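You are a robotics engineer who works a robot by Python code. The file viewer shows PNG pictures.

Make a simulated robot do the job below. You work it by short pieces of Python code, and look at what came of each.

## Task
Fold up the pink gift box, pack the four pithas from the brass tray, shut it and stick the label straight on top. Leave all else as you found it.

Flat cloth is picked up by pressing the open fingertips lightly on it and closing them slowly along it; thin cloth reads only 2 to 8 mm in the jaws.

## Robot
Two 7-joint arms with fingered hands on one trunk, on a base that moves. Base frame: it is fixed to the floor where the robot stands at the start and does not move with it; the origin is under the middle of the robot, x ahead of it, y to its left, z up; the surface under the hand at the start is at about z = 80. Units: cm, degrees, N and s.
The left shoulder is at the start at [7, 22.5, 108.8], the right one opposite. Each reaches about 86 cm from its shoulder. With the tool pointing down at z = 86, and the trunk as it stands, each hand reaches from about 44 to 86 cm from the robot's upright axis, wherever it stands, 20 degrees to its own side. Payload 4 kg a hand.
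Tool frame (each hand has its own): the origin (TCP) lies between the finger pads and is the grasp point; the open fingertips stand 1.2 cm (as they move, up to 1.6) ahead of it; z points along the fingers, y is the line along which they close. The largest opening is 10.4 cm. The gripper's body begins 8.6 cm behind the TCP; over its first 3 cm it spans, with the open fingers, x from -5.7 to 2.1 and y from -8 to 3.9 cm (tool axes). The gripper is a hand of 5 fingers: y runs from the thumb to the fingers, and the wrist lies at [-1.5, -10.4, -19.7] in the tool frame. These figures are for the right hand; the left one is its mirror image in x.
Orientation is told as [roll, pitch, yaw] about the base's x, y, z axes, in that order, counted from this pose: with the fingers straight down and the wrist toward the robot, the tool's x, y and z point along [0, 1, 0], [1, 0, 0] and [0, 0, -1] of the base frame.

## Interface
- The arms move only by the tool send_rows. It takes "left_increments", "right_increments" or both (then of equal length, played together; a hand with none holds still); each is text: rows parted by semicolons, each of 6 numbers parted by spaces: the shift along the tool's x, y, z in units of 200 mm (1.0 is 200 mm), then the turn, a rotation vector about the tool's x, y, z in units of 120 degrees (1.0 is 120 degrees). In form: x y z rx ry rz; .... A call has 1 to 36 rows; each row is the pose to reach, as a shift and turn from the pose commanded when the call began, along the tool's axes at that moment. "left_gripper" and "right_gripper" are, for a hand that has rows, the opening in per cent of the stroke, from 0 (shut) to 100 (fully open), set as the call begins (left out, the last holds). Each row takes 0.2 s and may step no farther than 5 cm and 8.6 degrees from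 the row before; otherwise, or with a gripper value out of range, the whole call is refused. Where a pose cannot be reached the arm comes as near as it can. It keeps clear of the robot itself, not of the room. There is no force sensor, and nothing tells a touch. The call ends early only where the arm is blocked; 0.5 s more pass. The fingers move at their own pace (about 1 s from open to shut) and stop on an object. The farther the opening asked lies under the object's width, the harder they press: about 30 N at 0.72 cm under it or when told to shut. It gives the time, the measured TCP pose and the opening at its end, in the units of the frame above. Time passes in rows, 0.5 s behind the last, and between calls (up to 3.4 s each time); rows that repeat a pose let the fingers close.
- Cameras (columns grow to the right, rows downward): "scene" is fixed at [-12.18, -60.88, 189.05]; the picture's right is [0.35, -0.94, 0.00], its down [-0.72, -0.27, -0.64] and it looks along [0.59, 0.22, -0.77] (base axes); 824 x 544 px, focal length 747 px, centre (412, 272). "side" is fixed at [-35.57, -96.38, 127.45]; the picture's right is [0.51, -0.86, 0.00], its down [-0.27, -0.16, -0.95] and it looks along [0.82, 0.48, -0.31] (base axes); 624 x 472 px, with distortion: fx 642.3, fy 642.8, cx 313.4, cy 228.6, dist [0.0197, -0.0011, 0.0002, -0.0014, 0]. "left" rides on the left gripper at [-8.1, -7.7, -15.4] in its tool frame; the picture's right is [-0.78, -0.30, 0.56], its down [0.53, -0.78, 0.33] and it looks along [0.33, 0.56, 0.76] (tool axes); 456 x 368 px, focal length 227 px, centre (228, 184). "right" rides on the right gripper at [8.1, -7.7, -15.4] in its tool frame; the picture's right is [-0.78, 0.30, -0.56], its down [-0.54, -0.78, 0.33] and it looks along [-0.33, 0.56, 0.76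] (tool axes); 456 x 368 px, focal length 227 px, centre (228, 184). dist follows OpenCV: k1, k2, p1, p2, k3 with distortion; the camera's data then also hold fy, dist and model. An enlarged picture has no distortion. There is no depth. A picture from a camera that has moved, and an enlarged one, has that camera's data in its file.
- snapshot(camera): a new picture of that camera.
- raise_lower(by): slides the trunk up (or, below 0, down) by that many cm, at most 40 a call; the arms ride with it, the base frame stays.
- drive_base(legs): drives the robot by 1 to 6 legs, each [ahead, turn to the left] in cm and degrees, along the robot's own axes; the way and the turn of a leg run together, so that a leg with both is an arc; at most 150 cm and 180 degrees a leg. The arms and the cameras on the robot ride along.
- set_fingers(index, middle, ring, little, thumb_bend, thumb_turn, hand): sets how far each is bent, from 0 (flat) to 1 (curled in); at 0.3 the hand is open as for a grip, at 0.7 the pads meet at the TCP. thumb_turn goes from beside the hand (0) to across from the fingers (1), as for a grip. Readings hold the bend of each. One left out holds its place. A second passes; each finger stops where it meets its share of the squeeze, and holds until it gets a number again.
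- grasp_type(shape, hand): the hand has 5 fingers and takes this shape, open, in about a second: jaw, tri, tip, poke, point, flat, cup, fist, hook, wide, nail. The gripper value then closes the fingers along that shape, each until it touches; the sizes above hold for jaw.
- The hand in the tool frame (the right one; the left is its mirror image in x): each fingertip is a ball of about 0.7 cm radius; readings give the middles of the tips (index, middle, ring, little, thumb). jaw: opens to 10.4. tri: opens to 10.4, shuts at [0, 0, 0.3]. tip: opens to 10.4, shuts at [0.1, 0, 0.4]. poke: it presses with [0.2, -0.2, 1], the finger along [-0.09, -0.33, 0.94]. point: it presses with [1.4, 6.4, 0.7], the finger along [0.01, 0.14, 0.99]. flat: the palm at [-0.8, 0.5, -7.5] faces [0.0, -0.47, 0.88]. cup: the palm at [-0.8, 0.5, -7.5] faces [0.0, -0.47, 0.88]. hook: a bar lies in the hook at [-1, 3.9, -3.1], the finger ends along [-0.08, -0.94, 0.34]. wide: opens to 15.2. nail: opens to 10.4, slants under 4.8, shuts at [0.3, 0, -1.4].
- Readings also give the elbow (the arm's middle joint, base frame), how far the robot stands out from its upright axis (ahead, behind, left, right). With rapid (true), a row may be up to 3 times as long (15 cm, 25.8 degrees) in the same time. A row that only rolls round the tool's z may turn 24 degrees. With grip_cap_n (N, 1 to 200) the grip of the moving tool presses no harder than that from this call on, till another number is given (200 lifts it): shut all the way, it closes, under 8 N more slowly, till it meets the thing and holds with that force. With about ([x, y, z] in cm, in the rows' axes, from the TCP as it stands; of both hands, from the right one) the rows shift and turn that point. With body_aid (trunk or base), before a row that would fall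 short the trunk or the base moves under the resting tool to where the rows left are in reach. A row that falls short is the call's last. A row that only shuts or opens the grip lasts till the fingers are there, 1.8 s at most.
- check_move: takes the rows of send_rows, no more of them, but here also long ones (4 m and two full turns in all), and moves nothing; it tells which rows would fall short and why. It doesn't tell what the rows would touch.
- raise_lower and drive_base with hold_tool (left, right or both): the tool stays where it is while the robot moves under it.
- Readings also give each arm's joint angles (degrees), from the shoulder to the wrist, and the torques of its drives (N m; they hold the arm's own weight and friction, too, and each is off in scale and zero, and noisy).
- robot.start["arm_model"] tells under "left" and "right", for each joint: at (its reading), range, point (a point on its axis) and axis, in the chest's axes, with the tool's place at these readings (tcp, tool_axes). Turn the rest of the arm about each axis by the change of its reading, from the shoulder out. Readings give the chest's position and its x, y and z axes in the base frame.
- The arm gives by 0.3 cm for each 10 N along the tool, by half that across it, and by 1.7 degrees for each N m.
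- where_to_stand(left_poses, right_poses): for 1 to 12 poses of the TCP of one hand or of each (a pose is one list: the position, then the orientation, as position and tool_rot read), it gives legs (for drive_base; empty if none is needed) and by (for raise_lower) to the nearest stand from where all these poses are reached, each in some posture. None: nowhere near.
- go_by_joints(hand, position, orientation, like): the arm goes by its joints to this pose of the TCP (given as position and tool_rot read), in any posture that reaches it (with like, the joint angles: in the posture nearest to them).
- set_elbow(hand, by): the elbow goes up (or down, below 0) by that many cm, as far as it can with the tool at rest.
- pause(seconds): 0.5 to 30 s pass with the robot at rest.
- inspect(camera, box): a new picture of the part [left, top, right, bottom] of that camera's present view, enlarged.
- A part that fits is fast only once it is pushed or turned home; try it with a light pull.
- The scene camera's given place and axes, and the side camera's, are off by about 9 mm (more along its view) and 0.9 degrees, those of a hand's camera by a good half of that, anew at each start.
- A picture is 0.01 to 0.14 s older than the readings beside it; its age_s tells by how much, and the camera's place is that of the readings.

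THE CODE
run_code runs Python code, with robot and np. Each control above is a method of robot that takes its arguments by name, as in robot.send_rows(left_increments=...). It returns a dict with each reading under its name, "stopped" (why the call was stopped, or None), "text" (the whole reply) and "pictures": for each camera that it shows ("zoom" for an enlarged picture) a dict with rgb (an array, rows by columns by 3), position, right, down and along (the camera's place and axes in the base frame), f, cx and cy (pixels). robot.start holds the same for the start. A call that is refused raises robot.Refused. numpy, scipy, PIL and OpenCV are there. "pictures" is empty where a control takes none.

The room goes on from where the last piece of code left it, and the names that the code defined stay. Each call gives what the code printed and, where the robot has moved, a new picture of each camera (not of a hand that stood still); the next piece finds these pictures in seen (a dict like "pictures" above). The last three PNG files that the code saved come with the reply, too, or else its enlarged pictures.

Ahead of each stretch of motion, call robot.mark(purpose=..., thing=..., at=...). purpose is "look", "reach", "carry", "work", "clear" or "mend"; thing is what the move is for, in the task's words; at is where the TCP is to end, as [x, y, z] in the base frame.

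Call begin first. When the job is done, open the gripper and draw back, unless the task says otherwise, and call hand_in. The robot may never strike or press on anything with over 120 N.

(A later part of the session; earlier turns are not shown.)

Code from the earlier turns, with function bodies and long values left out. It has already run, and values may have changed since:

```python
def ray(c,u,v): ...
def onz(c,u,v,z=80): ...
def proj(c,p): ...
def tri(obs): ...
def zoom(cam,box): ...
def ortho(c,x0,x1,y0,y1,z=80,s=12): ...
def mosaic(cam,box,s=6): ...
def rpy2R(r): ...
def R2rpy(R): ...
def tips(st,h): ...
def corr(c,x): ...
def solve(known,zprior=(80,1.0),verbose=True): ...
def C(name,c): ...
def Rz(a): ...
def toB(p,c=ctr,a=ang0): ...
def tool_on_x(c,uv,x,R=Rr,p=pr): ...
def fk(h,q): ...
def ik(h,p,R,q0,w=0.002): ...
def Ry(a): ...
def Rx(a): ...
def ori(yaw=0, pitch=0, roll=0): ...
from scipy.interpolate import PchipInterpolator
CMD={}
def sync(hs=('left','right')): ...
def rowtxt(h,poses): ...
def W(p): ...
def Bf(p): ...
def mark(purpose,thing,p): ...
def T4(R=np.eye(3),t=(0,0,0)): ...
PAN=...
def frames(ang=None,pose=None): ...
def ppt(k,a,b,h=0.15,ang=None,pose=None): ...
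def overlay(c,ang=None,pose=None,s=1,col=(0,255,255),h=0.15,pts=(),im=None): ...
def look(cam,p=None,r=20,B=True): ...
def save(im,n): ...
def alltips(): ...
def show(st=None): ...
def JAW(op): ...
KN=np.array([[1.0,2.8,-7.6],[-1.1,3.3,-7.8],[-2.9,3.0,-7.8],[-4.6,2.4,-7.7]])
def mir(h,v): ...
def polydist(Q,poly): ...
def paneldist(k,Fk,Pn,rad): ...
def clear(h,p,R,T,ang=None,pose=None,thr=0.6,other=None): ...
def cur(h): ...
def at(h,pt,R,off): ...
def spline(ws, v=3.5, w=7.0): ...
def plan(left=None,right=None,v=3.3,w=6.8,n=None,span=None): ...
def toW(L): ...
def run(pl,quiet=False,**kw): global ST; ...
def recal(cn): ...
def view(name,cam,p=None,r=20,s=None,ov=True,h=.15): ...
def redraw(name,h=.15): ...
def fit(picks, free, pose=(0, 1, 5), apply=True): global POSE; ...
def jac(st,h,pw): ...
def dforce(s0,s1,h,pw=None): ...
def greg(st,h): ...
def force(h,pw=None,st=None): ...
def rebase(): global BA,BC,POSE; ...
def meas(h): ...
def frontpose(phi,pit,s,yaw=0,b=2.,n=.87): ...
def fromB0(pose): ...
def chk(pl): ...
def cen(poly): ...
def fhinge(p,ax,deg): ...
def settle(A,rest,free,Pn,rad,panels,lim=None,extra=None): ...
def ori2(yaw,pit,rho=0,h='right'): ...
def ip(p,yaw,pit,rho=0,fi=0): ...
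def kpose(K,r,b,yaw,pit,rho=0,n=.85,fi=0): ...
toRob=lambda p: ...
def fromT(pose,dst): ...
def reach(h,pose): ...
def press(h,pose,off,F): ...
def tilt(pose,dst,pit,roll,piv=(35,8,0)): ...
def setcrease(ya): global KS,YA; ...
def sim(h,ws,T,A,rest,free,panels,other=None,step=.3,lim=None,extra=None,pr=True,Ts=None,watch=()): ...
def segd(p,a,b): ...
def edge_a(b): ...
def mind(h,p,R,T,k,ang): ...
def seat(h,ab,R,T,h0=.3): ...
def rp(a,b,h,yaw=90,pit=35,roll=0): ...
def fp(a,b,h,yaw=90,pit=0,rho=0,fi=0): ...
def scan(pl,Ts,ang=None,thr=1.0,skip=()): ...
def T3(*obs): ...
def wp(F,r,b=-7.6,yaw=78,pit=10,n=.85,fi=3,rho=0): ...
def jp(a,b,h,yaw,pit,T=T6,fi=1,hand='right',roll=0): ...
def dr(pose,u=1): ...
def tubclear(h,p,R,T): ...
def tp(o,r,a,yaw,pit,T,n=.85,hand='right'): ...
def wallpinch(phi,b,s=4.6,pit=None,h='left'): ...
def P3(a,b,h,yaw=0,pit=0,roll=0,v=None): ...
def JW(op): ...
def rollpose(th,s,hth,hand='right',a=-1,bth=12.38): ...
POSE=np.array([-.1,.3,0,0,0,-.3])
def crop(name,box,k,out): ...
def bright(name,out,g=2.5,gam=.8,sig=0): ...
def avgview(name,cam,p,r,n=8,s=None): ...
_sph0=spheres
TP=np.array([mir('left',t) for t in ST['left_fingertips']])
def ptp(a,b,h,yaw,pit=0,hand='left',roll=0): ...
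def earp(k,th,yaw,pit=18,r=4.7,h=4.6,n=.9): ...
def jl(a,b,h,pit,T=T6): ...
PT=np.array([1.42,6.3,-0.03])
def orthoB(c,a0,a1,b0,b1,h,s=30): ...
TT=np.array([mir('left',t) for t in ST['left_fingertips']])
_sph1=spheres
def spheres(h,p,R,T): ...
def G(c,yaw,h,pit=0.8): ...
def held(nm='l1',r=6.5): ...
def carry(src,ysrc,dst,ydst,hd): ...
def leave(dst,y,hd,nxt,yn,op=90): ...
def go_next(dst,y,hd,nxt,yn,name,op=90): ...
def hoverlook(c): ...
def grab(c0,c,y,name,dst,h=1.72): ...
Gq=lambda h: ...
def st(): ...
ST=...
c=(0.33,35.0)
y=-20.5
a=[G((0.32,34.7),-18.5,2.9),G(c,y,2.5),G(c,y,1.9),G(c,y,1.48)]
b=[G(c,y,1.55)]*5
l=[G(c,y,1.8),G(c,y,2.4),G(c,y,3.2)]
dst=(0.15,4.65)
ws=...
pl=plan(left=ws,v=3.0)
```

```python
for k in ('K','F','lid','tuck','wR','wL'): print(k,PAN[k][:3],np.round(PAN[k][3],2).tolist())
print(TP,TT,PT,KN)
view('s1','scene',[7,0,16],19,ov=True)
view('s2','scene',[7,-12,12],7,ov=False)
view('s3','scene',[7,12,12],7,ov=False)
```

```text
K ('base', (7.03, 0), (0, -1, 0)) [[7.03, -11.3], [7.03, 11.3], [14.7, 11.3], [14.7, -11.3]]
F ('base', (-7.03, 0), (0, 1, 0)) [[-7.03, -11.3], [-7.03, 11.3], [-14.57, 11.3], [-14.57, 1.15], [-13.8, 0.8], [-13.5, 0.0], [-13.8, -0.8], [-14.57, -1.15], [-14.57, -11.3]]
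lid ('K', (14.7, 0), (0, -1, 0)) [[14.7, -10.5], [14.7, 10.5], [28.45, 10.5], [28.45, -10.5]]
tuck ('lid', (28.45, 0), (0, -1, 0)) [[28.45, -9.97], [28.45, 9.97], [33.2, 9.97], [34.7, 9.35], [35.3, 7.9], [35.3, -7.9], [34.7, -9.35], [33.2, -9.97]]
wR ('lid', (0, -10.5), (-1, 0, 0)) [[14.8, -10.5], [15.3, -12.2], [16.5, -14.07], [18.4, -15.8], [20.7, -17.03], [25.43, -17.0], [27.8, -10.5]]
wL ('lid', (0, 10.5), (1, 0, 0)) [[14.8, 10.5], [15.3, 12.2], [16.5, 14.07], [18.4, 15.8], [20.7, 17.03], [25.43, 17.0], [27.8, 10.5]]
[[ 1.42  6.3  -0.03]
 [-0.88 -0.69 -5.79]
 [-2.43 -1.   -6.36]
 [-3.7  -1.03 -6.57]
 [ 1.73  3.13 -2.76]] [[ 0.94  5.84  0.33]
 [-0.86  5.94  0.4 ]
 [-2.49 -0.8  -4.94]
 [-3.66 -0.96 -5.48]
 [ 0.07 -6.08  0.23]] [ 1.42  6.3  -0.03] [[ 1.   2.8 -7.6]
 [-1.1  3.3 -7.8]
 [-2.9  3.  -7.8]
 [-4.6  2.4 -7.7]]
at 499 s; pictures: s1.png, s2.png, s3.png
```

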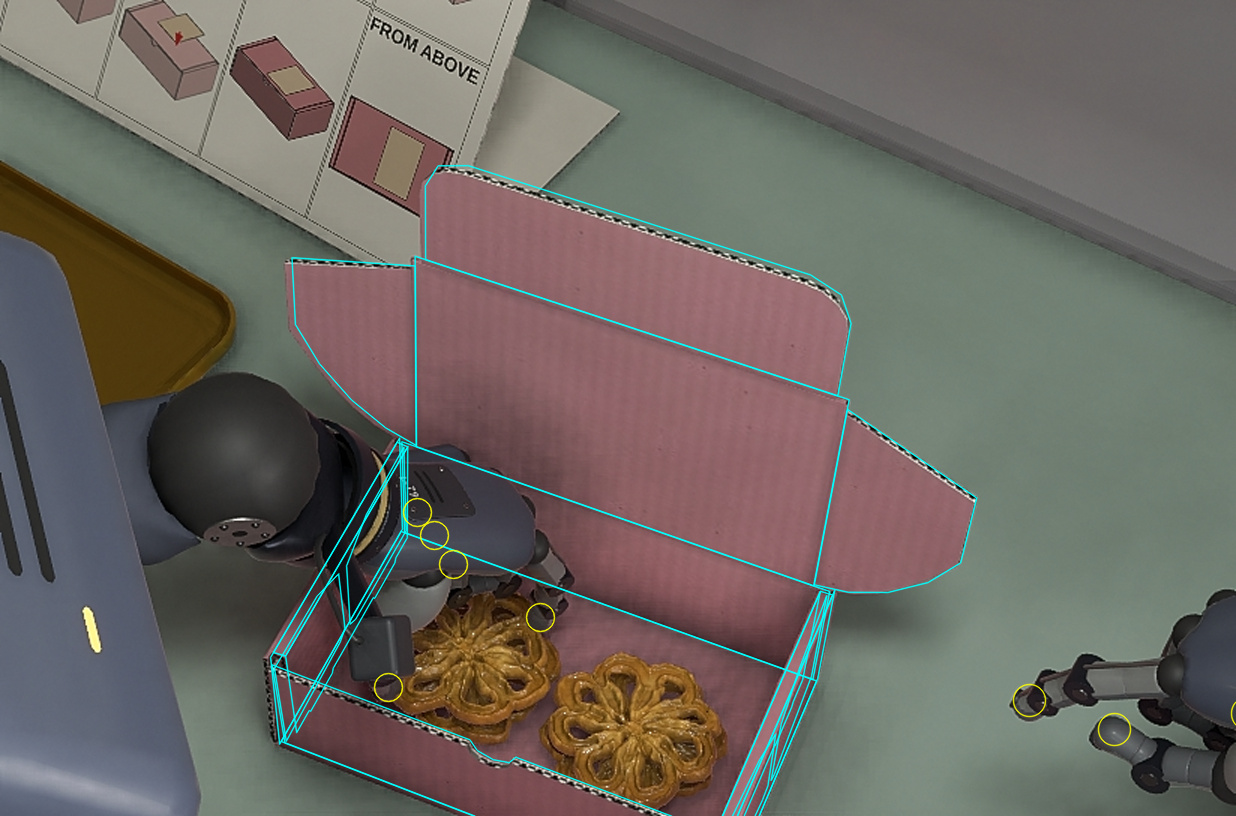

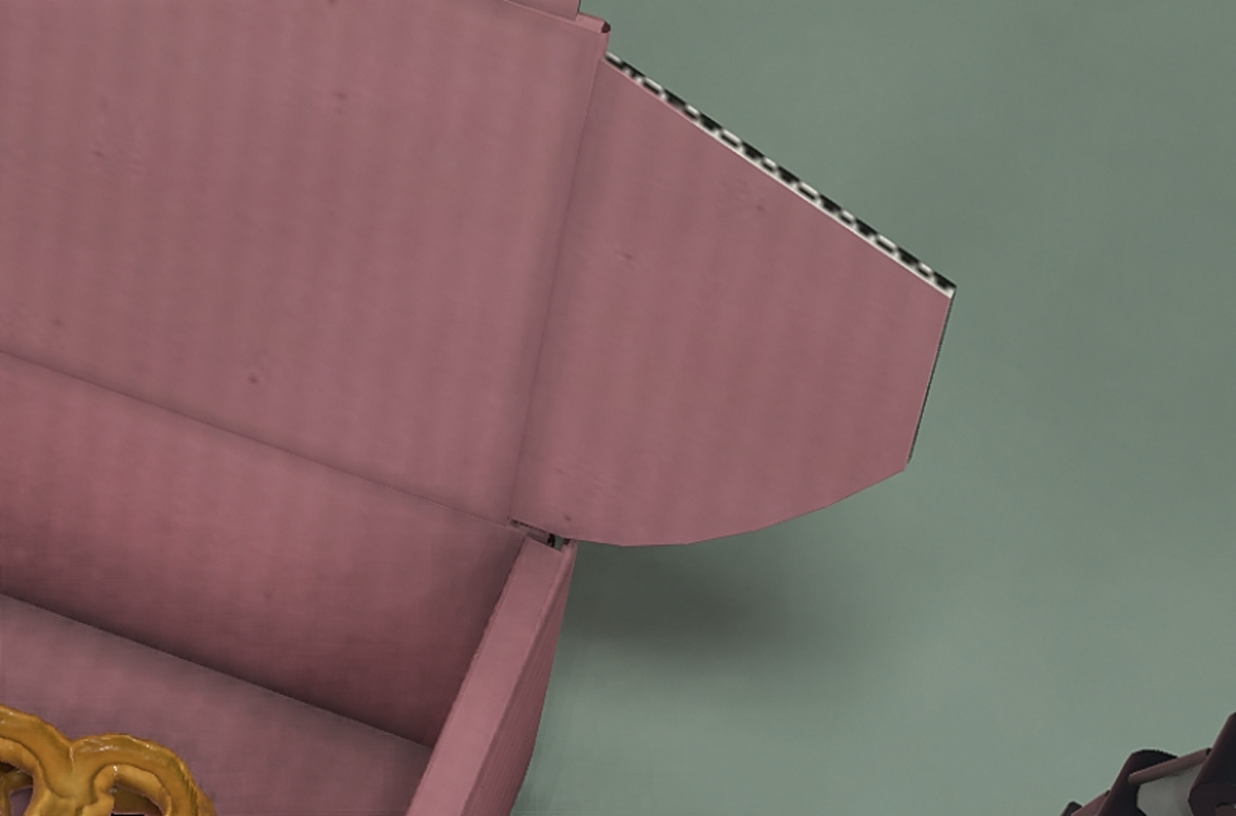

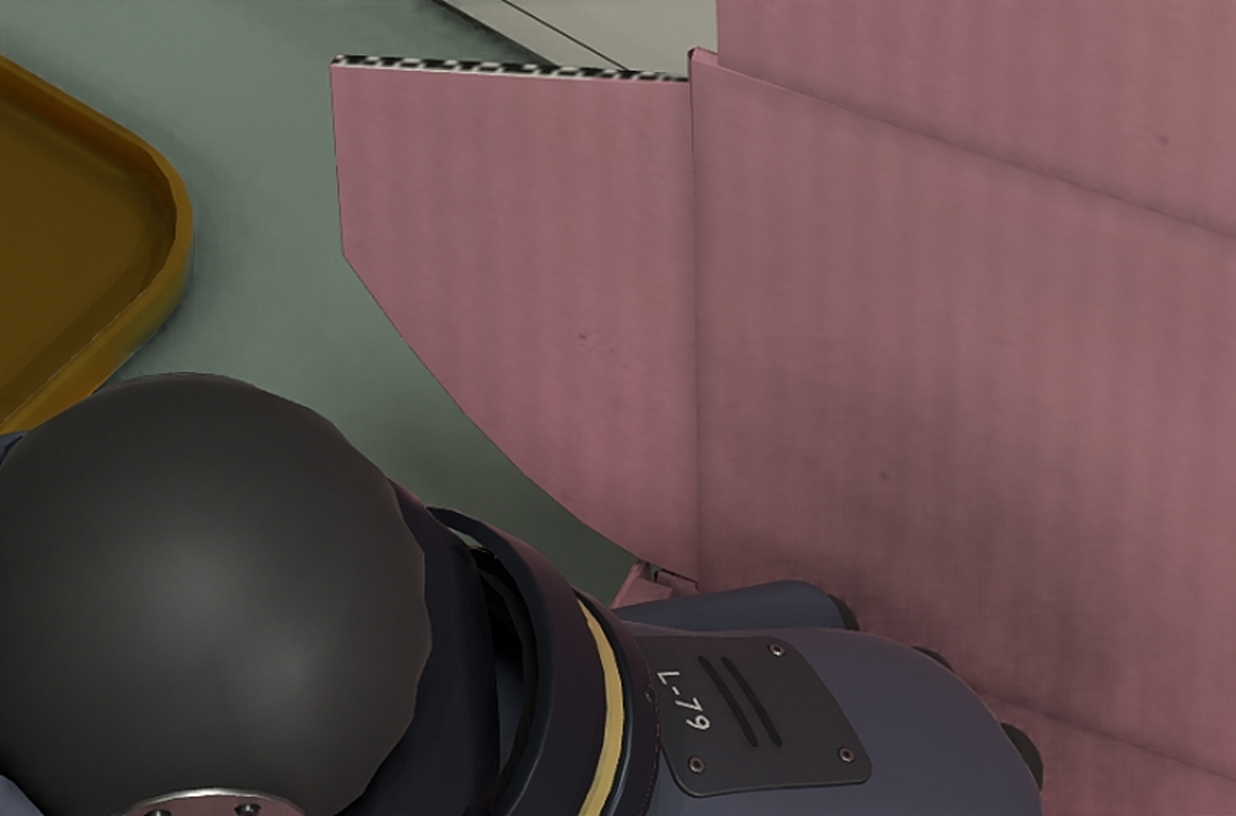

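```python
for h in('left','right'):
    _,Jw=jac(ST,h,np.zeros(3));print(h,'shoulder',Bf(Jw[1][1]).round(1),[np.round(j['range']).tolist() for j in robot.start['arm_model'][h]['joints']] if 'joints' in robot.start['arm_model'][h] else robot.start['arm_model'][h].keys())
TTP=np.array([[0.0,5.88,0.3],[-.9,-.5,-4.9],[-2.45,-.8,-5.5],[-3.7,-.95,-6.0],[0.05,-6.05,.23]])
OFF={'left':TTP[0],'right':PT};TS={'left':TTP,'right':TP}
def wpt(h,th,phi,s,d,gap=0):
    k='wL' if h=='left' else 'wR';sg=1 if h=='left' else -1
    return ppt(k,14.7+s,sg*(10.5+d),-.75-gap,ang={'lid':th,k:phi})
def fpose(h,p,yaw,pit,roll=0):
    sg=1 if h=='left' else -1
    return at(h,p,ori(-sg*yaw,pit,-sg*roll),OFF[h])
for h in('left','right'):
  for yaw,pit,roll in[(25,10,10),(25,20,10),(35,10,10),(35,20,15),(25,10,25),(15,10,30),(45,15,10),(25,30,25)]:
    print(h,(yaw,pit,roll),[reach(h,fpose(h,wpt(h,*x),yaw,pit,roll)) for x in[(0,0,8,5.7),(0,97,8,4.2),(25,97,8,4.2),(52,97,8,4.2)]],(ori(-yaw,pit,-roll).T@[0,-1,0]).round(2))
print(wpt('left',0,0,8,5.7),wpt('left',0,97,8,4.2),wpt('left',52,97,8,4.2))
view('s1','scene',[-1,-23,16.5],4.5,ov=False);view('d1','side',[-1,-23,16.5],5,ov=False)
```

```text
left shoulder [-38.6  27.1  37.8] dict_keys(['at', 'range', 'point', 'axis', 'slides', 'tcp', 'tool_axes'])
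right shoulder [-41.4 -17.8  37.8] dict_keys(['at', 'range', 'point', 'axis', 'slides', 'tcp', 'tool_axes'])
left (25, 10, 10) [31.6, 26.7, 24.5, 24.6] [-0.88  0.42  0.23]
left (25, 20, 10) [30.3, 25.4, 23.8, 24.7] [-0.87  0.4   0.3 ]
left (35, 10, 10) [34.2, 28.9, 26.6, 26.6] [-0.79  0.56  0.24]
left (35, 20, 15) [34.6, 29.0, 27.3, 27.9] [-0.74  0.54  0.4 ]
left (25, 10, 25) [34.8, 29.2, 27.2, 27.4] [-0.79  0.42  0.45]
left (15, 10, 30) [32.7, 27.3, 25.5, 26.0] [-0.81  0.25  0.52]
left (45, 15, 10) [36.8, 31.1, 29.0, 29.1] [-0.66  0.68  0.3 ]
left (25, 30, 25) [34.4, 29.0, 28.1, 29.5] [-0.73  0.37  0.57]
right (25, 10, 10) [36.8, 30.4, 28.3, 28.3] [-0.88  0.42  0.23]
right (25, 20, 10) [36.0, 29.6, 28.0, 28.6] [-0.87  0.4   0.3 ]
right (35, 10, 10) [40.1, 33.6, 31.4, 31.3] [-0.79  0.56  0.24]
right (35, 20, 15) [41.2, 34.6, 33.0, 33.4] [-0.74  0.54  0.4 ]
right (25, 10, 25) [40.9, 34.2, 32.3, 32.5] [-0.79  0.42  0.45]
right (15, 10, 30) [38.5, 31.9, 30.2, 30.6] [-0.81  0.25  0.52]
right (45, 15, 10) [43.5, 36.8, 34.8, 34.7] [-0.66  0.68  0.3 ]
right (25, 30, 25) [41.0, 34.7, 33.7, 34.8] [-0.73  0.37  0.57]
[ 7.94239254 16.2        15.81928332] [ 2.76401791 10.88144029 15.82337871] [-1.90081984 10.88144029  9.38095125]
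at 499 s; pictures: s1.png, d1.png
```

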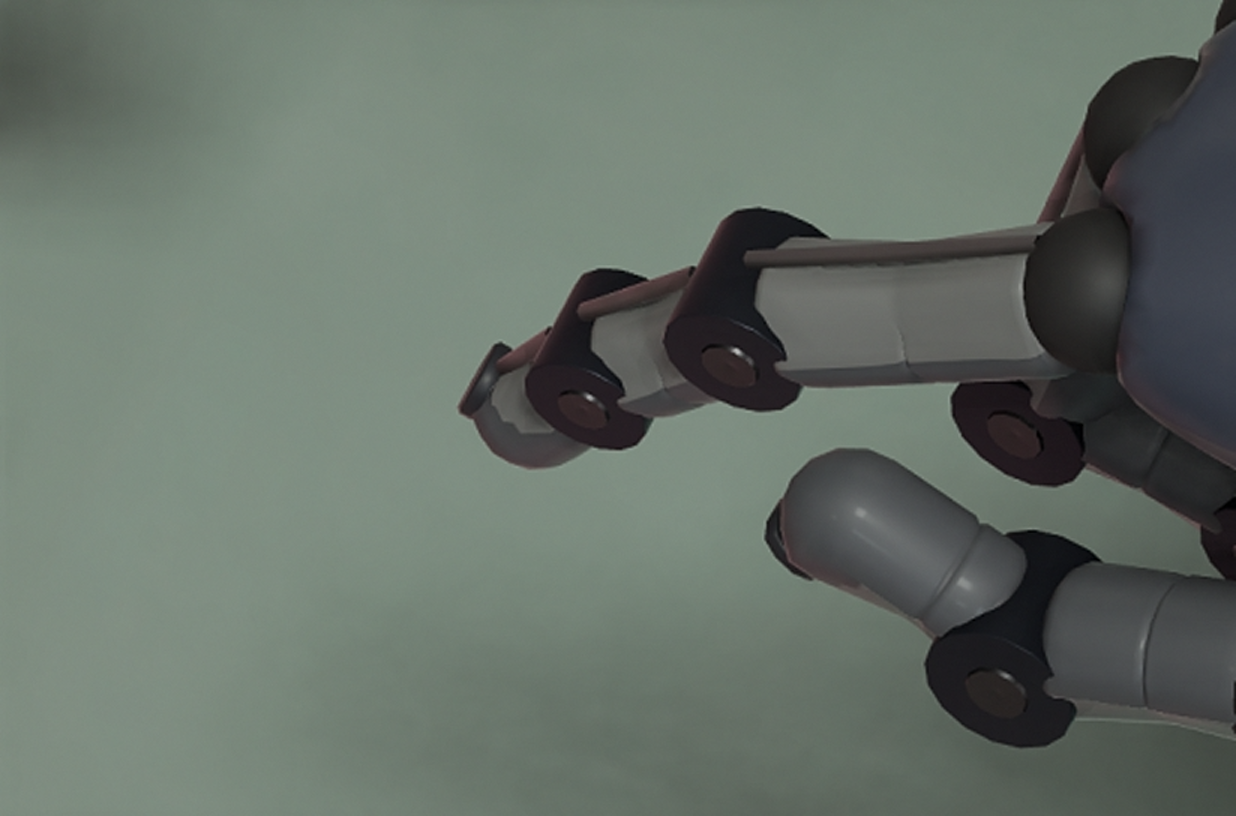

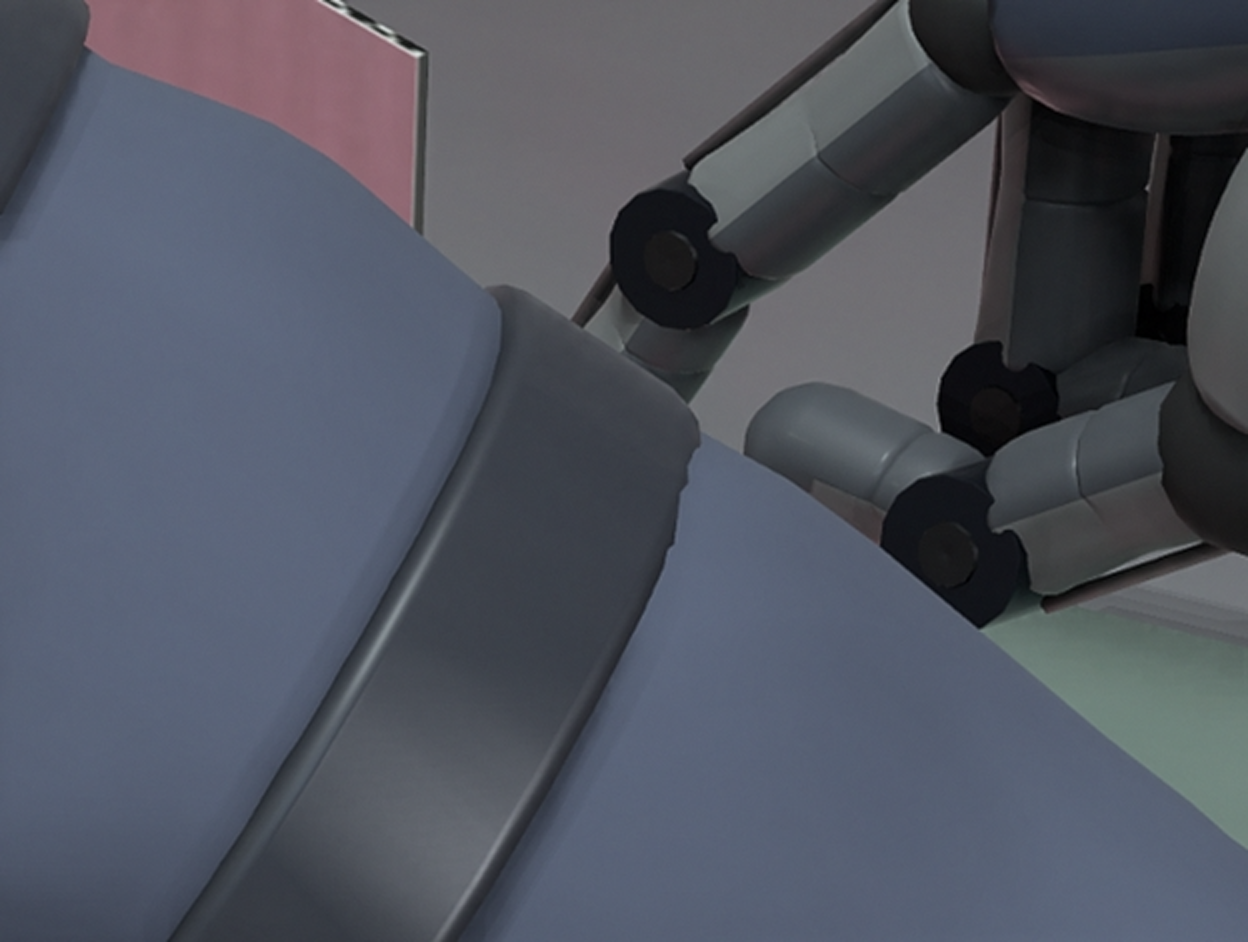

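```python
_sphOld=spheres
def spheres(h,p,R,T):
    T=np.asarray(T,float)
    if T[1][2]<-4.5 and T[4][2]>-1.5:
        N1,P1_,r1=_sph1(h,p,R,T);T0=np.array(T);T0[1]=T[0]+[-1.7,0,0];T0[2]=T0[1];T0[3]=T0[1];N0,P0_,r0=_sph0(h,p,R,T0)
        k1=[i for i,n in enumerate(N1) if not n.startswith('thumb')];k0=[i for i,n in enumerate(N0) if n.startswith('thumb')]
        return [N1[i] for i in k1]+[N0[i] for i in k0],np.vstack([P1_[k1],P0_[k0]]),np.concatenate([r1[k1],r0[k0]])
    return _sphOld(h,p,R,T)
def parts(h,pose,A,panels,thr=1.0,T=None):
    N,Pn,rad=spheres(h,pose[0],pose[1],TS[h] if T is None else T);F=frames(A);o={}
    for k in panels:
        d=paneldist(k,F[k],Pn,rad)
        for i in np.where(d<thr)[0]:
            key=k+':'+N[i];o[key]=min(o.get(key,9),round(float(d[i]),2))
    return o
PNL=['wL','wR','lid','tuck','rL','rR','oL','oR','F','K']
SW=[(0,0,8,5.7,42,5,20),(0,15,8,5.4,40,5,21),(0,30,8,5.1,37,6,22),(0,45,8,4.8,34,7,23),(0,60,8,4.55,31,8,24),(0,80,8,4.35,27,9,25),(0,97,8,4.2,25,10,25),(15,97,8,4.2,25,10,25),(30,97,8,4.2,25,10,26),(42,97,8,4.2,25,10,27),(52,97,8,4.2,25,10,28)]
for h in('left','right'):
    for th,phi,s,d,y,p,r in SW:
        po=fpose(h,wpt(h,th,phi,s,d),y,p,r)
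        print(h,th,phi,reach(h,po),parts(h,po,{'lid':th,'wL':phi,'wR':phi},PNL,1.2),tubclear(h,*po,TS[h]) if h=='right' else '')
print(robot.start['arm_model']['left']['range'],robot.start['arm_model']['right']['range'])
```

```text
left 0 0 39.8 {'wL:index': -0.1, 'wL:index_tip': 0.05} 
left 0 15 38.0 {'wL:index': 0.11, 'wL:index_tip': 0.05} 
left 0 30 35.8 {'wL:index': 0.22, 'wL:index_tip': 0.05} 
left 0 45 33.8 {'wL:index': 0.31, 'wL:index_tip': 0.05} 
left 0 60 32.1 {'wL:index': 0.39, 'wL:index_tip': 0.05} 
left 0 80 30.2 {'wL:index': 0.47, 'wL:index_tip': 0.05} 
left 0 97 29.2 {'wL:index': 0.5, 'wL:index_tip': 0.05} 
left 15 97 27.8 {'wL:index': 0.46, 'wL:index_tip': 0.05} 
left 30 97 27.2 {'wL:index': 0.44, 'wL:index_tip': 0.05} 
left 42 97 27.5 {'wL:index': 0.43, 'wL:index_tip': 0.05} 
left 52 97 28.1 {'wL:index': 0.43, 'wL:index_tip': 0.05, 'rL:index_tip': 0.7, 'oL:index_tip': 0.93} 
right 0 0 46.0 {'wR:index': 0.09, 'wR:index_tip': 0.05} ('little', 16.4)
right 0 15 44.2 {'wR:index': 0.26, 'wR:index_tip': 0.05} ('little', 16.3)
right 0 30 42.0 {'wR:index': 0.38, 'wR:index_tip': 0.05} ('little', 16.4)
right 0 45 39.9 {'wR:index': 0.49, 'wR:index_tip': 0.05} ('little', 16.6)
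right 0 60 38.0 {'wR:index': 0.59, 'wR:index_tip': 0.05} ('little', 17.1)
right 0 80 35.6 {'wR:index': 0.67, 'wR:index_tip': 0.05} ('little', 18.0)
right 0 97 34.2 {'wR:index': 0.7, 'wR:index_tip': 0.05} ('little', 18.9)
right 15 97 32.9 {'wR:index': 0.66, 'wR:index_tip': 0.05} ('little', 17.9)
right 30 97 32.5 {'wR:index': 0.64, 'wR:index_tip': 0.05} ('palm', 16.2)
right 42 97 32.7 {'wR:index': 0.63, 'wR:index_tip': 0.05} ('palm', 14.4)
right 52 97 33.4 {'wR:index': 0.64, 'wR:index_tip': 0.05, 'rR:index_tip': 0.69, 'oR:index_tip': 0.93} ('palm', 12.9)
[[-66.0, 170.0], [-23.0, 147.0], [-147.0, 147.0], [2.0, 144.0], [-164.0, 164.0], [-115.0, 115.0], [-172.0, 172.0]] [[-66.0, 170.0], [-23.0, 147.0], [-147.0, 147.0], [2.0, 144.0], [-164.0, 164.0], [-115.0, 115.0], [-172.0, 172.0]]
at 499 s; pictures: none, as the robot has not moved
```

```python
from scipy.optimize import minimize
HL=np.array([7.03,7.82]);WP=np.array([(0.1,0),(0.6,1.7),(1.8,3.57),(3.7,5.3),(6.0,6.53),(10.73,6.5),(13.1,0)])
def wfr(th,ph):
    t,p=np.radians([th,ph]);es=np.array([-np.sin(t),0,np.cos(t)]);nin=np.array([-np.cos(t),0,-np.sin(t)]);eb=np.array([0,1.,0])
    ed=np.cos(p)*eb+np.sin(p)*nin;no=np.sin(p)*eb-np.cos(p)*nin
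    return np.array([HL[0],10.5,HL[1]]),np.array([es,ed,no])
def wc(th,ph,s,d,g=0): o,E=wfr(th,ph);return o+np.array([s,d,.85+g])@E
def qs(path,mu,c0=10,c1=.35,grav=250,pr=6,muc=.5):
    x=np.zeros(2);rest=np.zeros(2);Nf=0;Nw=0;out=[];L=np.array([21,27.5]);KC=3e3;dr=np.pi/180
    ew=np.array([WP[i]+(WP[i+1]-WP[i])*u for i in range(4) for u in np.linspace(0,1,12,endpoint=False)])
    def wall(x):
        o,E=wfr(*x);P=o+ew@E[:2]+.15*E[2];pen=np.minimum(np.minimum(7.95-P[:,2],P[:,1]-10.75),11.75-P[:,1]);pen[P[:,0]>6.75]=-1;i=pen.argmax();return max(pen[i],0),P[i],i
    for j in range(1,len(path)):
        c=path[j];o0,E0=wfr(*x);q0=E0@(path[j-1]-o0);q0[2]=.15;m0=o0+q0@E0;xo=x.copy();_,pw0,iw=wall(x)
        def En(y):
            o,E=wfr(*y);q=E@(c-o);pen=max(.85-q[2],0);sl=(c-path[j-1])-(o+q0@E-m0);sl=E[:2]@sl
            w,_,_=wall(y);slw=np.linalg.norm(o+ew[iw]@E[:2]+.15*E[2]-pw0)
            return (.5*(L*(y-rest)**2).sum()*dr+grav*np.cos(y[0]*dr)+KC*pen**2+2*mu*Nf*np.sqrt(sl@sl+1e-5)+KC*w**2+2*muc*Nw*slw)
        for it in range(4):
            x=minimize(En,x,method='Nelder-Mead',options=dict(xatol=.01,fatol=1e-3,initial_simplex=x+np.array([[0,0],[.5,0],[0,.5]]))).x
            o,E=wfr(*x);q=E@(c-o);Nf=.5*Nf+.5*KC*max(.85-q[2],0);Nw=.5*Nw+.5*KC*wall(x)[0]
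        rest=np.maximum(rest,x-np.minimum(x,c0+c1*x))
        out.append((x[0],x[1],q[0],q[1],Nf,Nw,float(polydist(q[None,:2],WP)[0])))
    return np.array(out)
def mkpath(K,n=8):
    P=np.array([wc(*k) for k in K]);f=PchipInterpolator(np.arange(len(P)),P);return f(np.linspace(0,len(P)-1,(len(P)-1)*n+1))
def rep(K,cases):
    for cs in cases:
        o=qs(mkpath(K),*cs)[7::8];print(cs,' | '.join('%d %d s%.1f d%.1f N%d%s%s'%(r[0],r[1],r[2],r[3],r[4],' w%d'%r[5] if r[5]>5 else '',' OFF' if r[6]>0.05 else '') for r in o))
K1=[(0,0,8,5.7),(0,20,8,5.3),(0,40,8,4.9),(0,60,8,4.55),(0,80,8,4.35),(0,97,8,4.2),(18,97,8,4.2),(36,97,8,4.2),(52,97,8,4.2)]
rep(K1,[(.5,),(.8,),(1.1,),(.8,20,.2)])
K2=[(0,0,6,5.9),(5,15,6.3,5.7),(10,30,6.6,5.5),(12,50,6.8,5.2),(8,75,7,4.9),(5,97,7,4.6),(18,97,7,4.6),(36,97,7,4.6),(48,97,7,4.6)]
rep(K2,[(.5,),(.8,),(1.1,),(.8,20,.2)])
```

```text
(0.5,) 10 4 s8.1 d5.2 N11 | 20 5 s8.4 d4.2 N18 | 27 3 s8.7 d3.0 N18 | 32 1 s9.0 d1.6 N18 | 33 0 s9.0 d0.3 N17 | 51 0 s9.0 d0.3 N23 | 69 0 s9.0 d0.3 N28 | 85 0 s9.0 d0.3 N33
(0.8,) 10 4 s8.1 d5.2 N11 | 20 5 s8.4 d4.2 N18 | 27 3 s8.7 d3.0 N18 | 32 1 s9.0 d1.6 N18 | 33 0 s9.0 d0.3 N17 | 51 0 s9.0 d0.3 N23 | 69 0 s9.0 d0.3 N28 | 85 0 s9.0 d0.3 N33
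(1.1,) 10 4 s8.1 d5.2 N11 | 20 5 s8.4 d4.2 N19 | 27 3 s8.7 d3.0 N19 | 32 1 s9.0 d1.6 N18 | 33 0 s9.0 d0.3 N17 | 51 0 s9.0 d0.3 N23 | 69 0 s9.0 d0.3 N28 | 85 0 s9.0 d0.3 N33
(0.8, 20, 0.2) 10 4 s8.1 d5.2 N11 | 19 6 s8.4 d4.2 N21 | 27 5 s8.7 d2.9 N27 | 32 2 s9.0 d1.6 N24 | 33 0 s9.0 d0.3 N23 | 51 0 s9.0 d0.3 N26 | 69 0 s9.0 d0.3 N27 | 85 0 s9.0 d0.3 N30
(0.5,) 12 7 s6.3 d5.7 N17 | 26 9 s6.9 d5.1 N26 | 41 7 s7.6 d3.9 N25 | 45 3 s8.3 d2.0 N22 | 44 0 s8.4 d0.3 N20 | 57 0 s8.4 d0.3 N26 | 75 0 s8.4 d0.3 N32 | 87 0 s8.4 d0.3 N37
(0.8,) 12 7 s6.3 d5.7 N17 | 26 10 s6.9 d5.1 N28 | 41 7 s7.6 d3.9 N27 | 45 3 s8.3 d2.0 N23 | 44 0 s8.4 d0.3 N20 | 57 0 s8.4 d0.3 N26 | 75 0 s8.4 d0.3 N32 | 87 0 s8.4 d0.3 N37
(1.1,) 11 7 s6.3 d5.7 N18 | 25 11 s6.9 d5.1 N31 | 40 7 s7.6 d3.9 N29 | 45 3 s8.3 d2.0 N23 | 44 0 s8.4 d0.3 N20 | 57 0 s8.4 d0.3 N26 | 75 0 s8.4 d0.3 N32 | 87 0 s8.4 d0.3 N37
(0.8, 20, 0.2) 12 7 s6.3 d5.7 N17 | 23 13 s6.9 d5.1 N37 | 40 9 s7.6 d3.9 N35 | 45 3 s8.3 d2.0 N27 | 44 0 s8.4 d0.3 N24 | 57 0 s8.4 d0.3 N28 | 75 0 s8.4 d0.3 N30 | 87 0 s8.4 d0.3 N33
at 499 s; pictures: none, as the robot has not moved
```

```python
import time
TKP=np.array([(0,-9.97),(0,9.97),(4.75,9.97),(6.25,9.35),(6.85,7.9),(6.85,-7.9),(6.25,-9.35),(4.75,-9.97)])
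LDP=np.array([(0,-10.5),(0,10.5),(13.75,10.5),(13.75,-10.5)])
def closest2(q,P):
    A=P;B=np.roll(P,-1,0);D=B-A;t=np.clip(((q[:,None]-A)*D).sum(-1)/(D*D).sum(-1),0,1);C_=A+t[...,None]*D;i=((C_-q[:,None])**2).sum(-1).argmin(1);c=C_[np.arange(len(q)),i]
    cr=D[:,0]*(q[:,None,1]-A[:,1])-D[:,1]*(q[:,None,0]-A[:,0]);ins=(cr>=0).all(1)|(cr<=0).all(1)
    return np.where(ins[:,None],q,c)
def cross(a,b): return np.stack([a[...,1]*b[...,2]-a[...,2]*b[...,1],a[...,2]*b[...,0]-a[...,0]*b[...,2],a[...,0]*b[...,1]-a[...,1]*b[...,0]],-1)
EW=np.array([WP[i]+(WP[i+1]-WP[i])*u for i in range(5) for u in np.linspace(0,1,6,endpoint=False)]+[WP[5]])
class Box:
    def __init__(s,M=48,seed=0,q0=None,rest0=None,err=.15):
        r=np.random.default_rng(seed);s.M=M;U=lambda a,b:r.uniform(a,b,M)
        s.mu=U(.6,1.1);s.muc=U(.3,.6);s.grav=U(100,350);s.fr=U(80,220);s.c0=U(6,16);s.c1=(42-s.c0)/90
        s.q=np.zeros((M,7));s.rest=np.zeros((M,4));s.v=np.zeros((M,7));s.err=r.normal(0,err,(2,M,3));s.ft={};s.N={}
        if q0 is not None: s.q[:,3:]=np.radians(q0)
        if rest0 is not None: s.rest[:]=rest0
        s.m=np.array([1,1,130,260,30,30,30.])*4000;s.L=np.array([21,13,13,20.])
    def fr_(s):
        q=s.q;c,sn=np.cos(q[:,2:3]),np.sin(q[:,2:3]);z=0*c;ea=np.hstack([c,sn,z]);eb=np.hstack([-sn,c,z]);eh=np.hstack([z,z,z+1]);O=np.hstack([q[:,:2],z])
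        H=O+7.03*ea+7.82*eh;C_,S_=np.cos(q[:,3:]),np.sin(q[:,3:]);es=C_[:,:1]*eh-S_[:,:1]*ea;ni=-C_[:,:1]*ea-S_[:,:1]*eh
        P={'lid':(H,es,eb,-ni,LDP,None,None)}
        for k,sg,j in(('wL',1,1),('wR',-1,2)):
            cj,sj=C_[:,j:j+1],S_[:,j:j+1];P[k]=(H+sg*10.5*eb,es,cj*sg*eb+sj*ni,sj*sg*eb-cj*ni,WP,3+j,sg*es)
        cj,sj=C_[:,3:],S_[:,3:];P['tuck']=(H+13.75*es,cj*es+sj*ni,eb,sj*es-cj*ni,TKP,6,-eb)
        return O,ea,eb,eh,H,P
    def step(s,fing,fv,walls=True):
        O,ea,eb,eh,H,P=s.fr_();Q=np.zeros((s.M,7));K=700;v=s.v
        def J(k,p,rel=False):
            Jm=np.zeros((s.M,7,3))
            if not rel: Jm[:,0,0]=1;Jm[:,1,1]=1;Jm[:,2]=cross(eh,p-O)
            if k:
                Jm[:,3]=cross(-eb,p-H)
                if P[k][5]: Jm[:,P[k][5]]=cross(P[k][6],p-P[k][0])
            return Jm
        def con(key,k,p,n,pen,mu,vo,rel=False):
            N=K*np.maximum(pen,0);s.N[key]=N
            if not N.any(): s.ft.pop(key,None);return
            Jm=J(k,p,rel);vr=(Jm*v[:,:,None]).sum(1)-vo;ft=s.ft.get(key,0)-K*vr;ft=ft-(ft*n).sum(1,keepdims=True)*n
            ft*=np.minimum(1,mu*N/(np.linalg.norm(ft,axis=1)+1e-9))[:,None];s.ft[key]=ft;Q[:]+=(Jm*(N[:,None]*n+ft)[:,None]).sum(2)
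        def sph(key,k,c,r,mu,vo,rel=False):
            o,e1,e2,e3,poly=P[k][:5];d=c-o;q=np.stack([(d*e1).sum(1),(d*e2).sum(1)],1);c2=closest2(q,poly);p=o+c2[:,:1]*e1+c2[:,1:]*e2;n=p-c;L=np.linalg.norm(n,axis=1)+1e-9;n/=L[:,None]
            con(key,k,p-.15*n,n,r+.15+(0 if rel else .08)-L,mu,vo,rel);s.N[key+'q']=q
        for i,(c,ks) in enumerate(fing):
            c=c+s.err[i]
            for k in ks:
                if k=='back':
                    d=c-O;con('b%d'%i,None,c-.7*ea,-ea,7.18+.7-(d*ea).sum(1),s.mu,fv[i])
                else: sph('f%d'%i+k,k,c,.7,s.mu,fv[i])
        for k,sg in(('wL',1),('wR',-1)) if walls else ():
            o,e1,e2,e3=P[k][:4];p=o[:,None]+EW[:,:1]*e1[:,None]+EW[:,1:]*e2[:,None]+.15*e3[:,None];d=p-O[:,None];b=sg*(d*eb[:,None]).sum(2);a=(d*ea[:,None]).sum(2)
            pn=np.stack([7.95-p[...,2],b-10.72,11.7-b],-1);pe=np.where(a<6.6,pn.min(-1),-1);i=pe.argmax(1);I=np.arange(s.M);j=pn[I,i].argmin(1)[:,None]
            con('w'+k,k,p[I,i],np.where(j==0,eh,np.where(j==1,-sg*eb,sg*eb)),pe[I,i],s.muc,0,True)
        if s.q[:,3].max()>.8:
            sph('Ftop','tuck',O-7.4*ea+7.53*eh,.15,s.muc,0,True)
            o,e1,e2,e3=P['tuck'][:4];p=o+6.7*e1;a=((p-O)*ea).sum(1);aw=-7.03-.05*p[:,2];ins=(p[:,2]<7.5)&(abs(a-aw)<.3)
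            con('Fin','tuck',p,np.sign(a-aw)[:,None]*ea,np.where(ins,.3-abs(a-aw),-1),s.muc,0,True)
        for i,(a,b) in enumerate([(6,9),(6,-9),(-6,9),(-6,-9)]):
            Jm=J(None,O+a*ea+b*eb);ft=s.ft.get(i,0)-250*(Jm*v[:,:,None]).sum(1);ft*=np.minimum(1,s.fr/4/(np.linalg.norm(ft,axis=1)+1e-9))[:,None];s.ft[i]=ft;Q+=(Jm*ft[:,None]).sum(2)
        A=np.degrees(s.q[:,3:]);s.rest=np.maximum(s.rest,A-np.minimum(A,s.c0[:,None]+s.c1[:,None]*A));Q[:,3:]-=s.L*(A-s.rest)
        Q[:,3]+=s.grav*np.sin(s.q[:,3])-np.maximum(A[:,0]-90,0)*1500;Q[:,6]+=s.grav*.09*np.sin(s.q[:,3]+s.q[:,6])
        s.v=.93*v+Q/s.m;s.q+=s.v
    def play(s,KL,KR,ksL,ksR,n=300,walls=True,pr=True,keys=()):
        KL=np.array(KL,float);KR=np.array(KR,float);u=np.arange(len(KL));fl=PchipInterpolator(u,KL);fr=PchipInterpolator(u,KR);t=np.linspace(0,u[-1],u[-1]*n+1);pl_,pr_=fl(t),fr(t)
        for j in range(1,len(t)):
            s.step([(pl_[j],ksL),(pr_[j],ksR)],[pl_[j]-pl_[j-1],pr_[j]-pr_[j-1]],walls)
            if pr and j%n==0: s.say(j//n,keys)
    def say(s,j,keys=()):
        f=lambda x,p='%d':'/'.join(p%v for v in np.percentile(x,[5,50,95]));A=np.degrees(s.q[:,2:])
        print(j,'th',f(A[:,1]),'L',f(A[:,2]),'R',f(A[:,3]),'T',f(A[:,4]),'X',f(s.q[:,0],'%.1f'),'Y',f(s.q[:,1],'%.1f'),'yaw',f(A[:,0]),*[k+' '+(f(s.N[k][:,0],'%.1f')+','+f(s.N[k][:,1],'%.1f') if k.endswith('q') else f(s.N[k])) for k in keys if k in s.N])
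def wcR(*k): return wc(*k)*[1,-1,1]
t0=time.time();bx=Box(q0=[0,0,4,0],rest0=[0,0,4,0])
a=[(0,0,5.3,5.7,.4),(4,15,5.3,5.55),(5,35,5.4,5.35),(2,55,5.6,5.1)]
b=[(0,75,6,4.9),(0,97,6.3,4.7),(20,97,6.3,4.7),(40,97,6.3,4.7)]
KR=[wcR(*k) for k in a+[a[-1]]*3+b];KL=[wc(*k) for k in [(0,0,5.3,5.7,2)]*3+a+b]
bx.play(KL,KR,['wL'],['wR'],keys=['f0wLq','f1wRq']);print(time.time()-t0)
```

```text
1 th 3/4/5 L 0/0/0 R 12/14/15 T 0/0/0 X -0.0/-0.0/-0.0 Y -0.0/0.0/0.0 yaw 0/0/0 f0wLq 4.8/5.1/5.3,5.5/5.7/5.9 f1wRq 5.1/5.3/5.5,5.3/5.5/5.8
2 th 5/6/9 L 0/0/0 R 27/31/33 T 0/0/0 X -0.1/-0.0/-0.0 Y 0.0/0.0/0.1 yaw 0/0/0 f0wLq 4.6/4.9/5.2,5.5/5.7/5.8 f1wRq 5.2/5.4/5.7,5.0/5.2/5.5
3 th 0/2/6 L 0/0/0 R 48/52/54 T 0/0/0 X -0.2/-0.1/-0.0 Y 0.0/0.1/0.2 yaw -1/0/0 f0wLq 5.0/5.2/5.5,5.4/5.6/5.8 f1wRq 5.4/5.6/5.9,4.7/5.0/5.3
4 th 2/4/9 L 10/14/16 R 45/51/54 T 0/0/0 X -0.2/-0.1/-0.1 Y 0.1/0.1/0.2 yaw 0/0/0 f0wLq 5.1/5.3/5.6,5.2/5.4/5.6 f1wRq 5.5/5.7/6.0,4.6/4.9/5.1
5 th 3/5/19 L 20/34/36 R 34/51/54 T 0/0/0 X -0.3/-0.1/-0.1 Y 0.0/0.1/0.2 yaw 0/0/0 f0wLq 5.1/5.4/5.8,4.7/5.2/5.3 f1wRq 5.6/5.8/6.3,4.2/4.9/5.1
6 th 2/4/27 L 19/52/56 R 24/52/55 T 0/0/0 X -0.3/-0.1/-0.1 Y -0.0/0.0/0.2 yaw 0/0/0 f0wLq 5.4/5.8/6.5,3.5/4.8/5.0 f1wRq 5.5/5.7/6.5,3.7/4.9/5.1
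7 th -3/0/37 L 10/74/77 R 22/72/76 T 0/0/0 X -0.7/-0.1/-0.1 Y -0.0/0.0/0.1 yaw 0/0/0 f0wLq 5.7/6.0/7.3,1.9/4.7/5.0 f1wRq 5.7/6.0/7.4,2.0/4.7/5.0
8 th -5/-1/42 L 3/96/99 R 21/95/98 T 0/0/0 X -1.0/-0.1/-0.1 Y -0.0/0.0/0.1 yaw 0/0/0 f0wLq 5.9/6.1/7.7,0.1/4.6/4.9 f1wRq 5.9/6.2/7.7,0.2/4.6/5.0
9 th 15/18/62 L 3/96/98 R 18/95/98 T 0/0/1 X -0.9/-0.1/-0.1 Y -0.0/0.0/0.1 yaw 0/0/0 f0wLq 5.7/6.1/7.6,0.1/4.6/4.9 f1wRq 5.7/6.1/7.6,0.2/4.7/5.0
10 th 36/38/82 L 4/96/98 R 19/95/98 T 0/0/1 X -0.8/-0.1/-0.1 Y -0.0/0.0/0.1 yaw 0/0/0 f0wLq 5.6/6.0/7.6,0.1/4.7/5.0 f1wRq 5.7/6.1/7.6,0.2/4.7/5.1
7.662593364715576
at 499 s; pictures: none, as the robot has not moved
```

```python
def trial(s0,lead,hold,thf,name='',M=96,d0=5.75,pr=False):
    bx=Box(M=M,q0=[0,0,4,0],rest0=[0,0,4,0])
    def ph(phi,back=0,th=None): return (float(np.interp(phi,[0,15,35,55,70],[0,4,5,1,0])) if th is None else th,phi,s0+.1*min(phi,60)/60,d0-phi*.0115)
    a=[ph(0)+(.4,),ph(17),ph(37),ph(lead*.5+20),ph(lead)]
    Hh=ph(hold,th=0)
    R=a+[Hh]*2+[ph(max(hold,60),th=0),ph(max(hold,72),th=0)];L=[ph(0)+(2,)]*4+[ph(0)+(.4,),ph(17),ph(37),ph(55),ph(72)]
    e=[ph(97),ph(97,th=thf/2),ph(97,th=thf)];e+=[(thf,84,e[-1][2],e[-1][3]),(thf,84,e[-1][2],e[-1][3],1)]
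    bx.play([wc(*k) for k in L+e],[wcR(*k) for k in R+e],['wL'],['wR'],keys=['f0wLq','f1wRq'],pr=pr,n=260)
    A=np.degrees(bx.q[:,3:]);ok=(A[:,1]>85)&(A[:,2]>85);print((s0,lead,hold,thf),'ok %.2f'%ok.mean(),'tip h %.1f'%wc(*e[2])[2],'theta',np.percentile(A[ok,0],[5,50,95]).round() if ok.any() else '','slide',np.percentile(bx.q[:,1],[50,90]).round(1));return bx
for s0,lead,hold,thf in[(6,75,75,42),(6,75,50,42),(7,75,75,46),(7,75,48,46),(7,90,62,46),(8,90,90,50),(8,85,55,50)]: trial(s0,lead,hold,thf)
```

```text
(6, 75, 75, 42) ok 0.97 tip h 9.2 theta [41. 42. 45.] slide [0.  0.2]
(6, 75, 50, 42) ok 0.93 tip h 9.2 theta [44. 46. 50.] slide [0.  0.2]
(7, 75, 75, 46) ok 0.85 tip h 9.4 theta [45. 47. 52.] slide [0.  1.5]
(7, 75, 48, 46) ok 0.73 tip h 9.4 theta [48. 50. 55.] slide [0.  1.9]
(7, 90, 62, 46) ok 0.71 tip h 9.4 theta [47. 50. 56.] slide [0.  2.3]
(8, 90, 90, 50) ok 0.66 tip h 9.4 theta [49. 52. 58.] slide [0.1 0.6]
(8, 85, 55, 50) ok 0.41 tip h 9.4 theta [51. 55. 59.] slide [0.  2.6]
at 499 s; pictures: none, as the robot has not moved
```

```python
import copy
bx0=trial(5.8,75,75,41,M=96,d0=5.9)
def tk(th,ps,t,g=0,b=0):
    a,c=np.radians([th,th+ps]);return np.array([7.03-13.75*np.sin(a)-t*np.sin(c)+(.85+g)*np.cos(c),b,7.82+13.75*np.cos(a)+t*np.cos(c)+(.85+g)*np.sin(c)])
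def tucktrial(K,back=True,pr=True):
    bx=copy.deepcopy(bx0);bx.ft={k:v for k,v in bx.ft.items() if not str(k).startswith('f')}
    KL=[tk(*k) for k in K];bx.play(KL,[[7.9 if back else 20,0,4]]*len(KL),['tuck'],['back'],keys=['f0tuckq','f0tuck','b1'],pr=pr,n=260);return bx
K=[(41,0,6.2,1),(48,12,5.9),(52,28,5.4),(50,48,4.8),(46,70,4.4),(48,90,4.1),(55,105,3.9),(64,107,3.8),(70,100,3.5)]
print(np.round([tk(*k) for k in K],1).tolist());bx=tucktrial(K)
```

```text
(5.8, 75, 75, 41) ok 0.99 tip h 9.1 theta [40. 41. 43.] slide [0.  0.1]
[[-4.7, 0.0, 24.1], [-7.9, 0.0, 20.7], [-9.0, 0.0, 18.1], [-8.4, 0.0, 16.8], [-7.2, 0.0, 16.2], [-6.6, 0.0, 14.5], [-6.4, 0.0, 12.3], [-6.8, 0.0, 10.2], [-7.3, 0.0, 9.2]]
1 th 44/46/47 L 88/88/88 R 88/88/88 T 14/17/23 X -0.3/-0.1/-0.0 Y 0.0/0.0/0.2 yaw 0/0/1 f0tuckq 5.5/5.9/6.1,-0.2/-0.0/0.2 f0tuck 44/53/62 b1 0/0/42
2 th 48/49/55 L 88/88/88 R 88/88/88 T 14/34/37 X -0.2/-0.0/0.0 Y -0.0/0.0/0.2 yaw 0/0/1 f0tuckq 4.9/5.5/5.8,-0.2/-0.0/0.2 f0tuck 52/77/90 b1 0/0/62
3 th 47/49/59 L 88/88/88 R 88/88/88 T 11/47/51 X -0.1/0.0/0.1 Y -0.0/0.0/0.2 yaw 0/0/1 f0tuckq 3.7/4.9/5.2,-0.2/-0.0/0.2 f0tuck 54/107/121 b1 0/5/86
4 th 47/49/61 L 88/88/88 R 88/88/88 T 8/58/63 X -0.1/0.1/0.3 Y -0.0/0.0/0.2 yaw 0/0/1 f0tuckq 2.3/3.9/4.2,-0.2/-0.0/0.2 f0tuck 53/154/177 b1 0/55/123
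5 th 47/49/66 L 88/88/88 R 88/88/88 T 4/82/87 X -0.1/0.1/0.3 Y -0.0/0.0/0.2 yaw 0/0/1 f0tuckq 1.0/3.8/4.2,-0.2/-0.0/0.2 f0tuck 64/195/220 b1 0/50/103
6 th 54/56/75 L 88/88/88 R 88/88/88 T 1/97/101 X -0.1/0.1/0.3 Y -0.0/0.0/0.2 yaw 0/0/1 f0tuckq 0.0/3.8/4.1,-0.2/-0.0/0.2 f0tuck 68/224/251 b1 0/66/123
7 th 62/64/83 L 88/88/88 R 88/88/88 T 1/100/103 X -0.1/0.1/0.4 Y -0.0/0.0/0.2 yaw 0/0/1 f0tuckq -0.2/3.7/4.0,-0.2/-0.0/0.2 f0tuck 70/216/277 b1 0/79/138
8 th 65/68/87 L 88/88/88 R 88/88/88 T 2/99/99 X -0.2/0.0/0.3 Y -0.0/0.0/0.2 yaw 0/0/1 f0tuckq 0.1/3.8/4.5,-0.2/-0.0/0.2 f0tuck 19/77/197 b1 0/31/100
at 499 s; pictures: none, as the robot has not moved
```

```python
S0,D0=5.8,5.9
def wk(phi,th=None,g=0): return (float(np.interp(phi,[0,15,35,55,70],[0,4,5,1,0])) if th is None else th,phi,S0+.1*min(phi,60)/60,D0-phi*.0115,g)
def wpose(h,phi,th=None,g=0,v=None):
    k=wk(phi,th,g);p=wc(*k)*[1,1 if h=='left' else -1,1];p=Rz(POSE[5])@p+POSE[:3];u=phi/97;sg=1 if h=='left' else -1
    return fpose(h,p,58-33*u-sg*POSE[5],5+5*u,20+5*u+k[0]*.05)+((v,) if v else ())
for h in('left','right'):
    for phi,th in[(0,0),(17,4),(37,5),(57,1),(75,0),(97,0),(97,20),(97,41)]:
        po=wpose(h,phi,th);print(h,phi,th,reach(h,po),parts(h,po,{'lid':th,'wL':phi,'wR':phi},PNL,1.2))
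d=np.array(dst);y=-38;hd=2.9
a=[G(d,y,hd-.15),G(d,y,hd-.1),G(d,y,hd),G(d,y,hd+.7),G(d,y,hd+2.8),G(d+[-.2,.1],y,hd+5.8)]
sv=dict(CMD);CMD['left']=toW([a[-1]])[0]
wl=[fpose('left',(4.0,3.5,11.8),38,1,0),fpose('left',(3.6,11,13.4),39,2,3),fpose('left',(4.3,17.5,13.8),44,3,9),fpose('left',(6.8,19.3,13.7),52,4,15),fpose('left',(8.9,18.3,13.6),57,5,19),wpose('left',0,0,1.0,1.6)]
wr=[fpose('right',(4.5,-20.3,14.6),68,9,10),fpose('right',(7.6,-19.2,13.9),62,6,17),fpose('right',(8.9,-17.7,13.65),59,5,19),wpose('right',0,0,.7,1.6)]
pl1=plan(left=wl,right=wr,v=3.2);CMD.update(sv)
for i in range(len(pl1['left'])): print(i,parts('left',pl1['left'][i],{},PNL,1.5),parts('right',pl1['right'][i],{},PNL,1.5))
chk({'left':a+pl1['left'],'right':[cur('right')]*len(a)+pl1['right']})
```

```text
left 0 0 45.5 {'wL:index': 0.06, 'wL:index_tip': -0.01}
left 17 4 41.8 {'wL:index': 0.24, 'wL:index_tip': -0.01}
left 37 5 37.8 {'wL:index': 0.34, 'wL:index_tip': -0.01}
left 57 1 34.4 {'wL:index': 0.34, 'wL:index_tip': -0.01}
left 75 0 31.7 {'wL:index': 0.39, 'wL:index_tip': -0.0}
left 97 0 29.3 {'wL:index': 0.45, 'wL:index_tip': 0.0}
left 97 20 28.6 {'wL:index': 0.42, 'wL:index_tip': 0.0}
left 97 41 29.2 {'wL:index': 0.39, 'wL:index_tip': 0.0, 'rL:index_tip': 0.42, 'oL:index_tip': 0.7}
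right 0 0 51.9 {'wR:index': 0.21, 'wR:index_tip': -0.01}
right 17 4 48.3 {'wR:index': 0.4, 'wR:index_tip': -0.01}
right 37 5 44.3 {'wR:index': 0.52, 'wR:index_tip': -0.01}
right 57 1 40.7 {'wR:index': 0.54, 'wR:index_tip': -0.01}
right 75 0 37.5 {'wR:index': 0.6, 'wR:index_tip': -0.0}
right 97 0 34.3 {'wR:index': 0.65, 'wR:index_tip': 0.0}
right 97 20 33.7 {'wR:index': 0.62, 'wR:index_tip': 0.0}
right 97 41 34.3 {'wR:index': 0.59, 'wR:index_tip': 0.0, 'rR:index_tip': 0.41, 'oR:index_tip': 0.7}
0 {} {}
1 {} {}
2 {} {}
3 {} {}
4 {} {}
5 {} {}
6 {} {}
7 {} {'wR:index_tip': 1.43}
8 {'wL:index_tip': 1.33} {'wR:index_tip': 1.42}
9 {'wL:index': 0.97, 'wL:index_tip': 0.83} {'wR:index': 1.48, 'wR:index_tip': 1.26}
10 {'wL:index': 0.76, 'wL:index_tip': 0.75} {'wR:index': 1.22, 'wR:index_tip': 1.0}
17 rows: ok
at 499 s; pictures: scene, side
```

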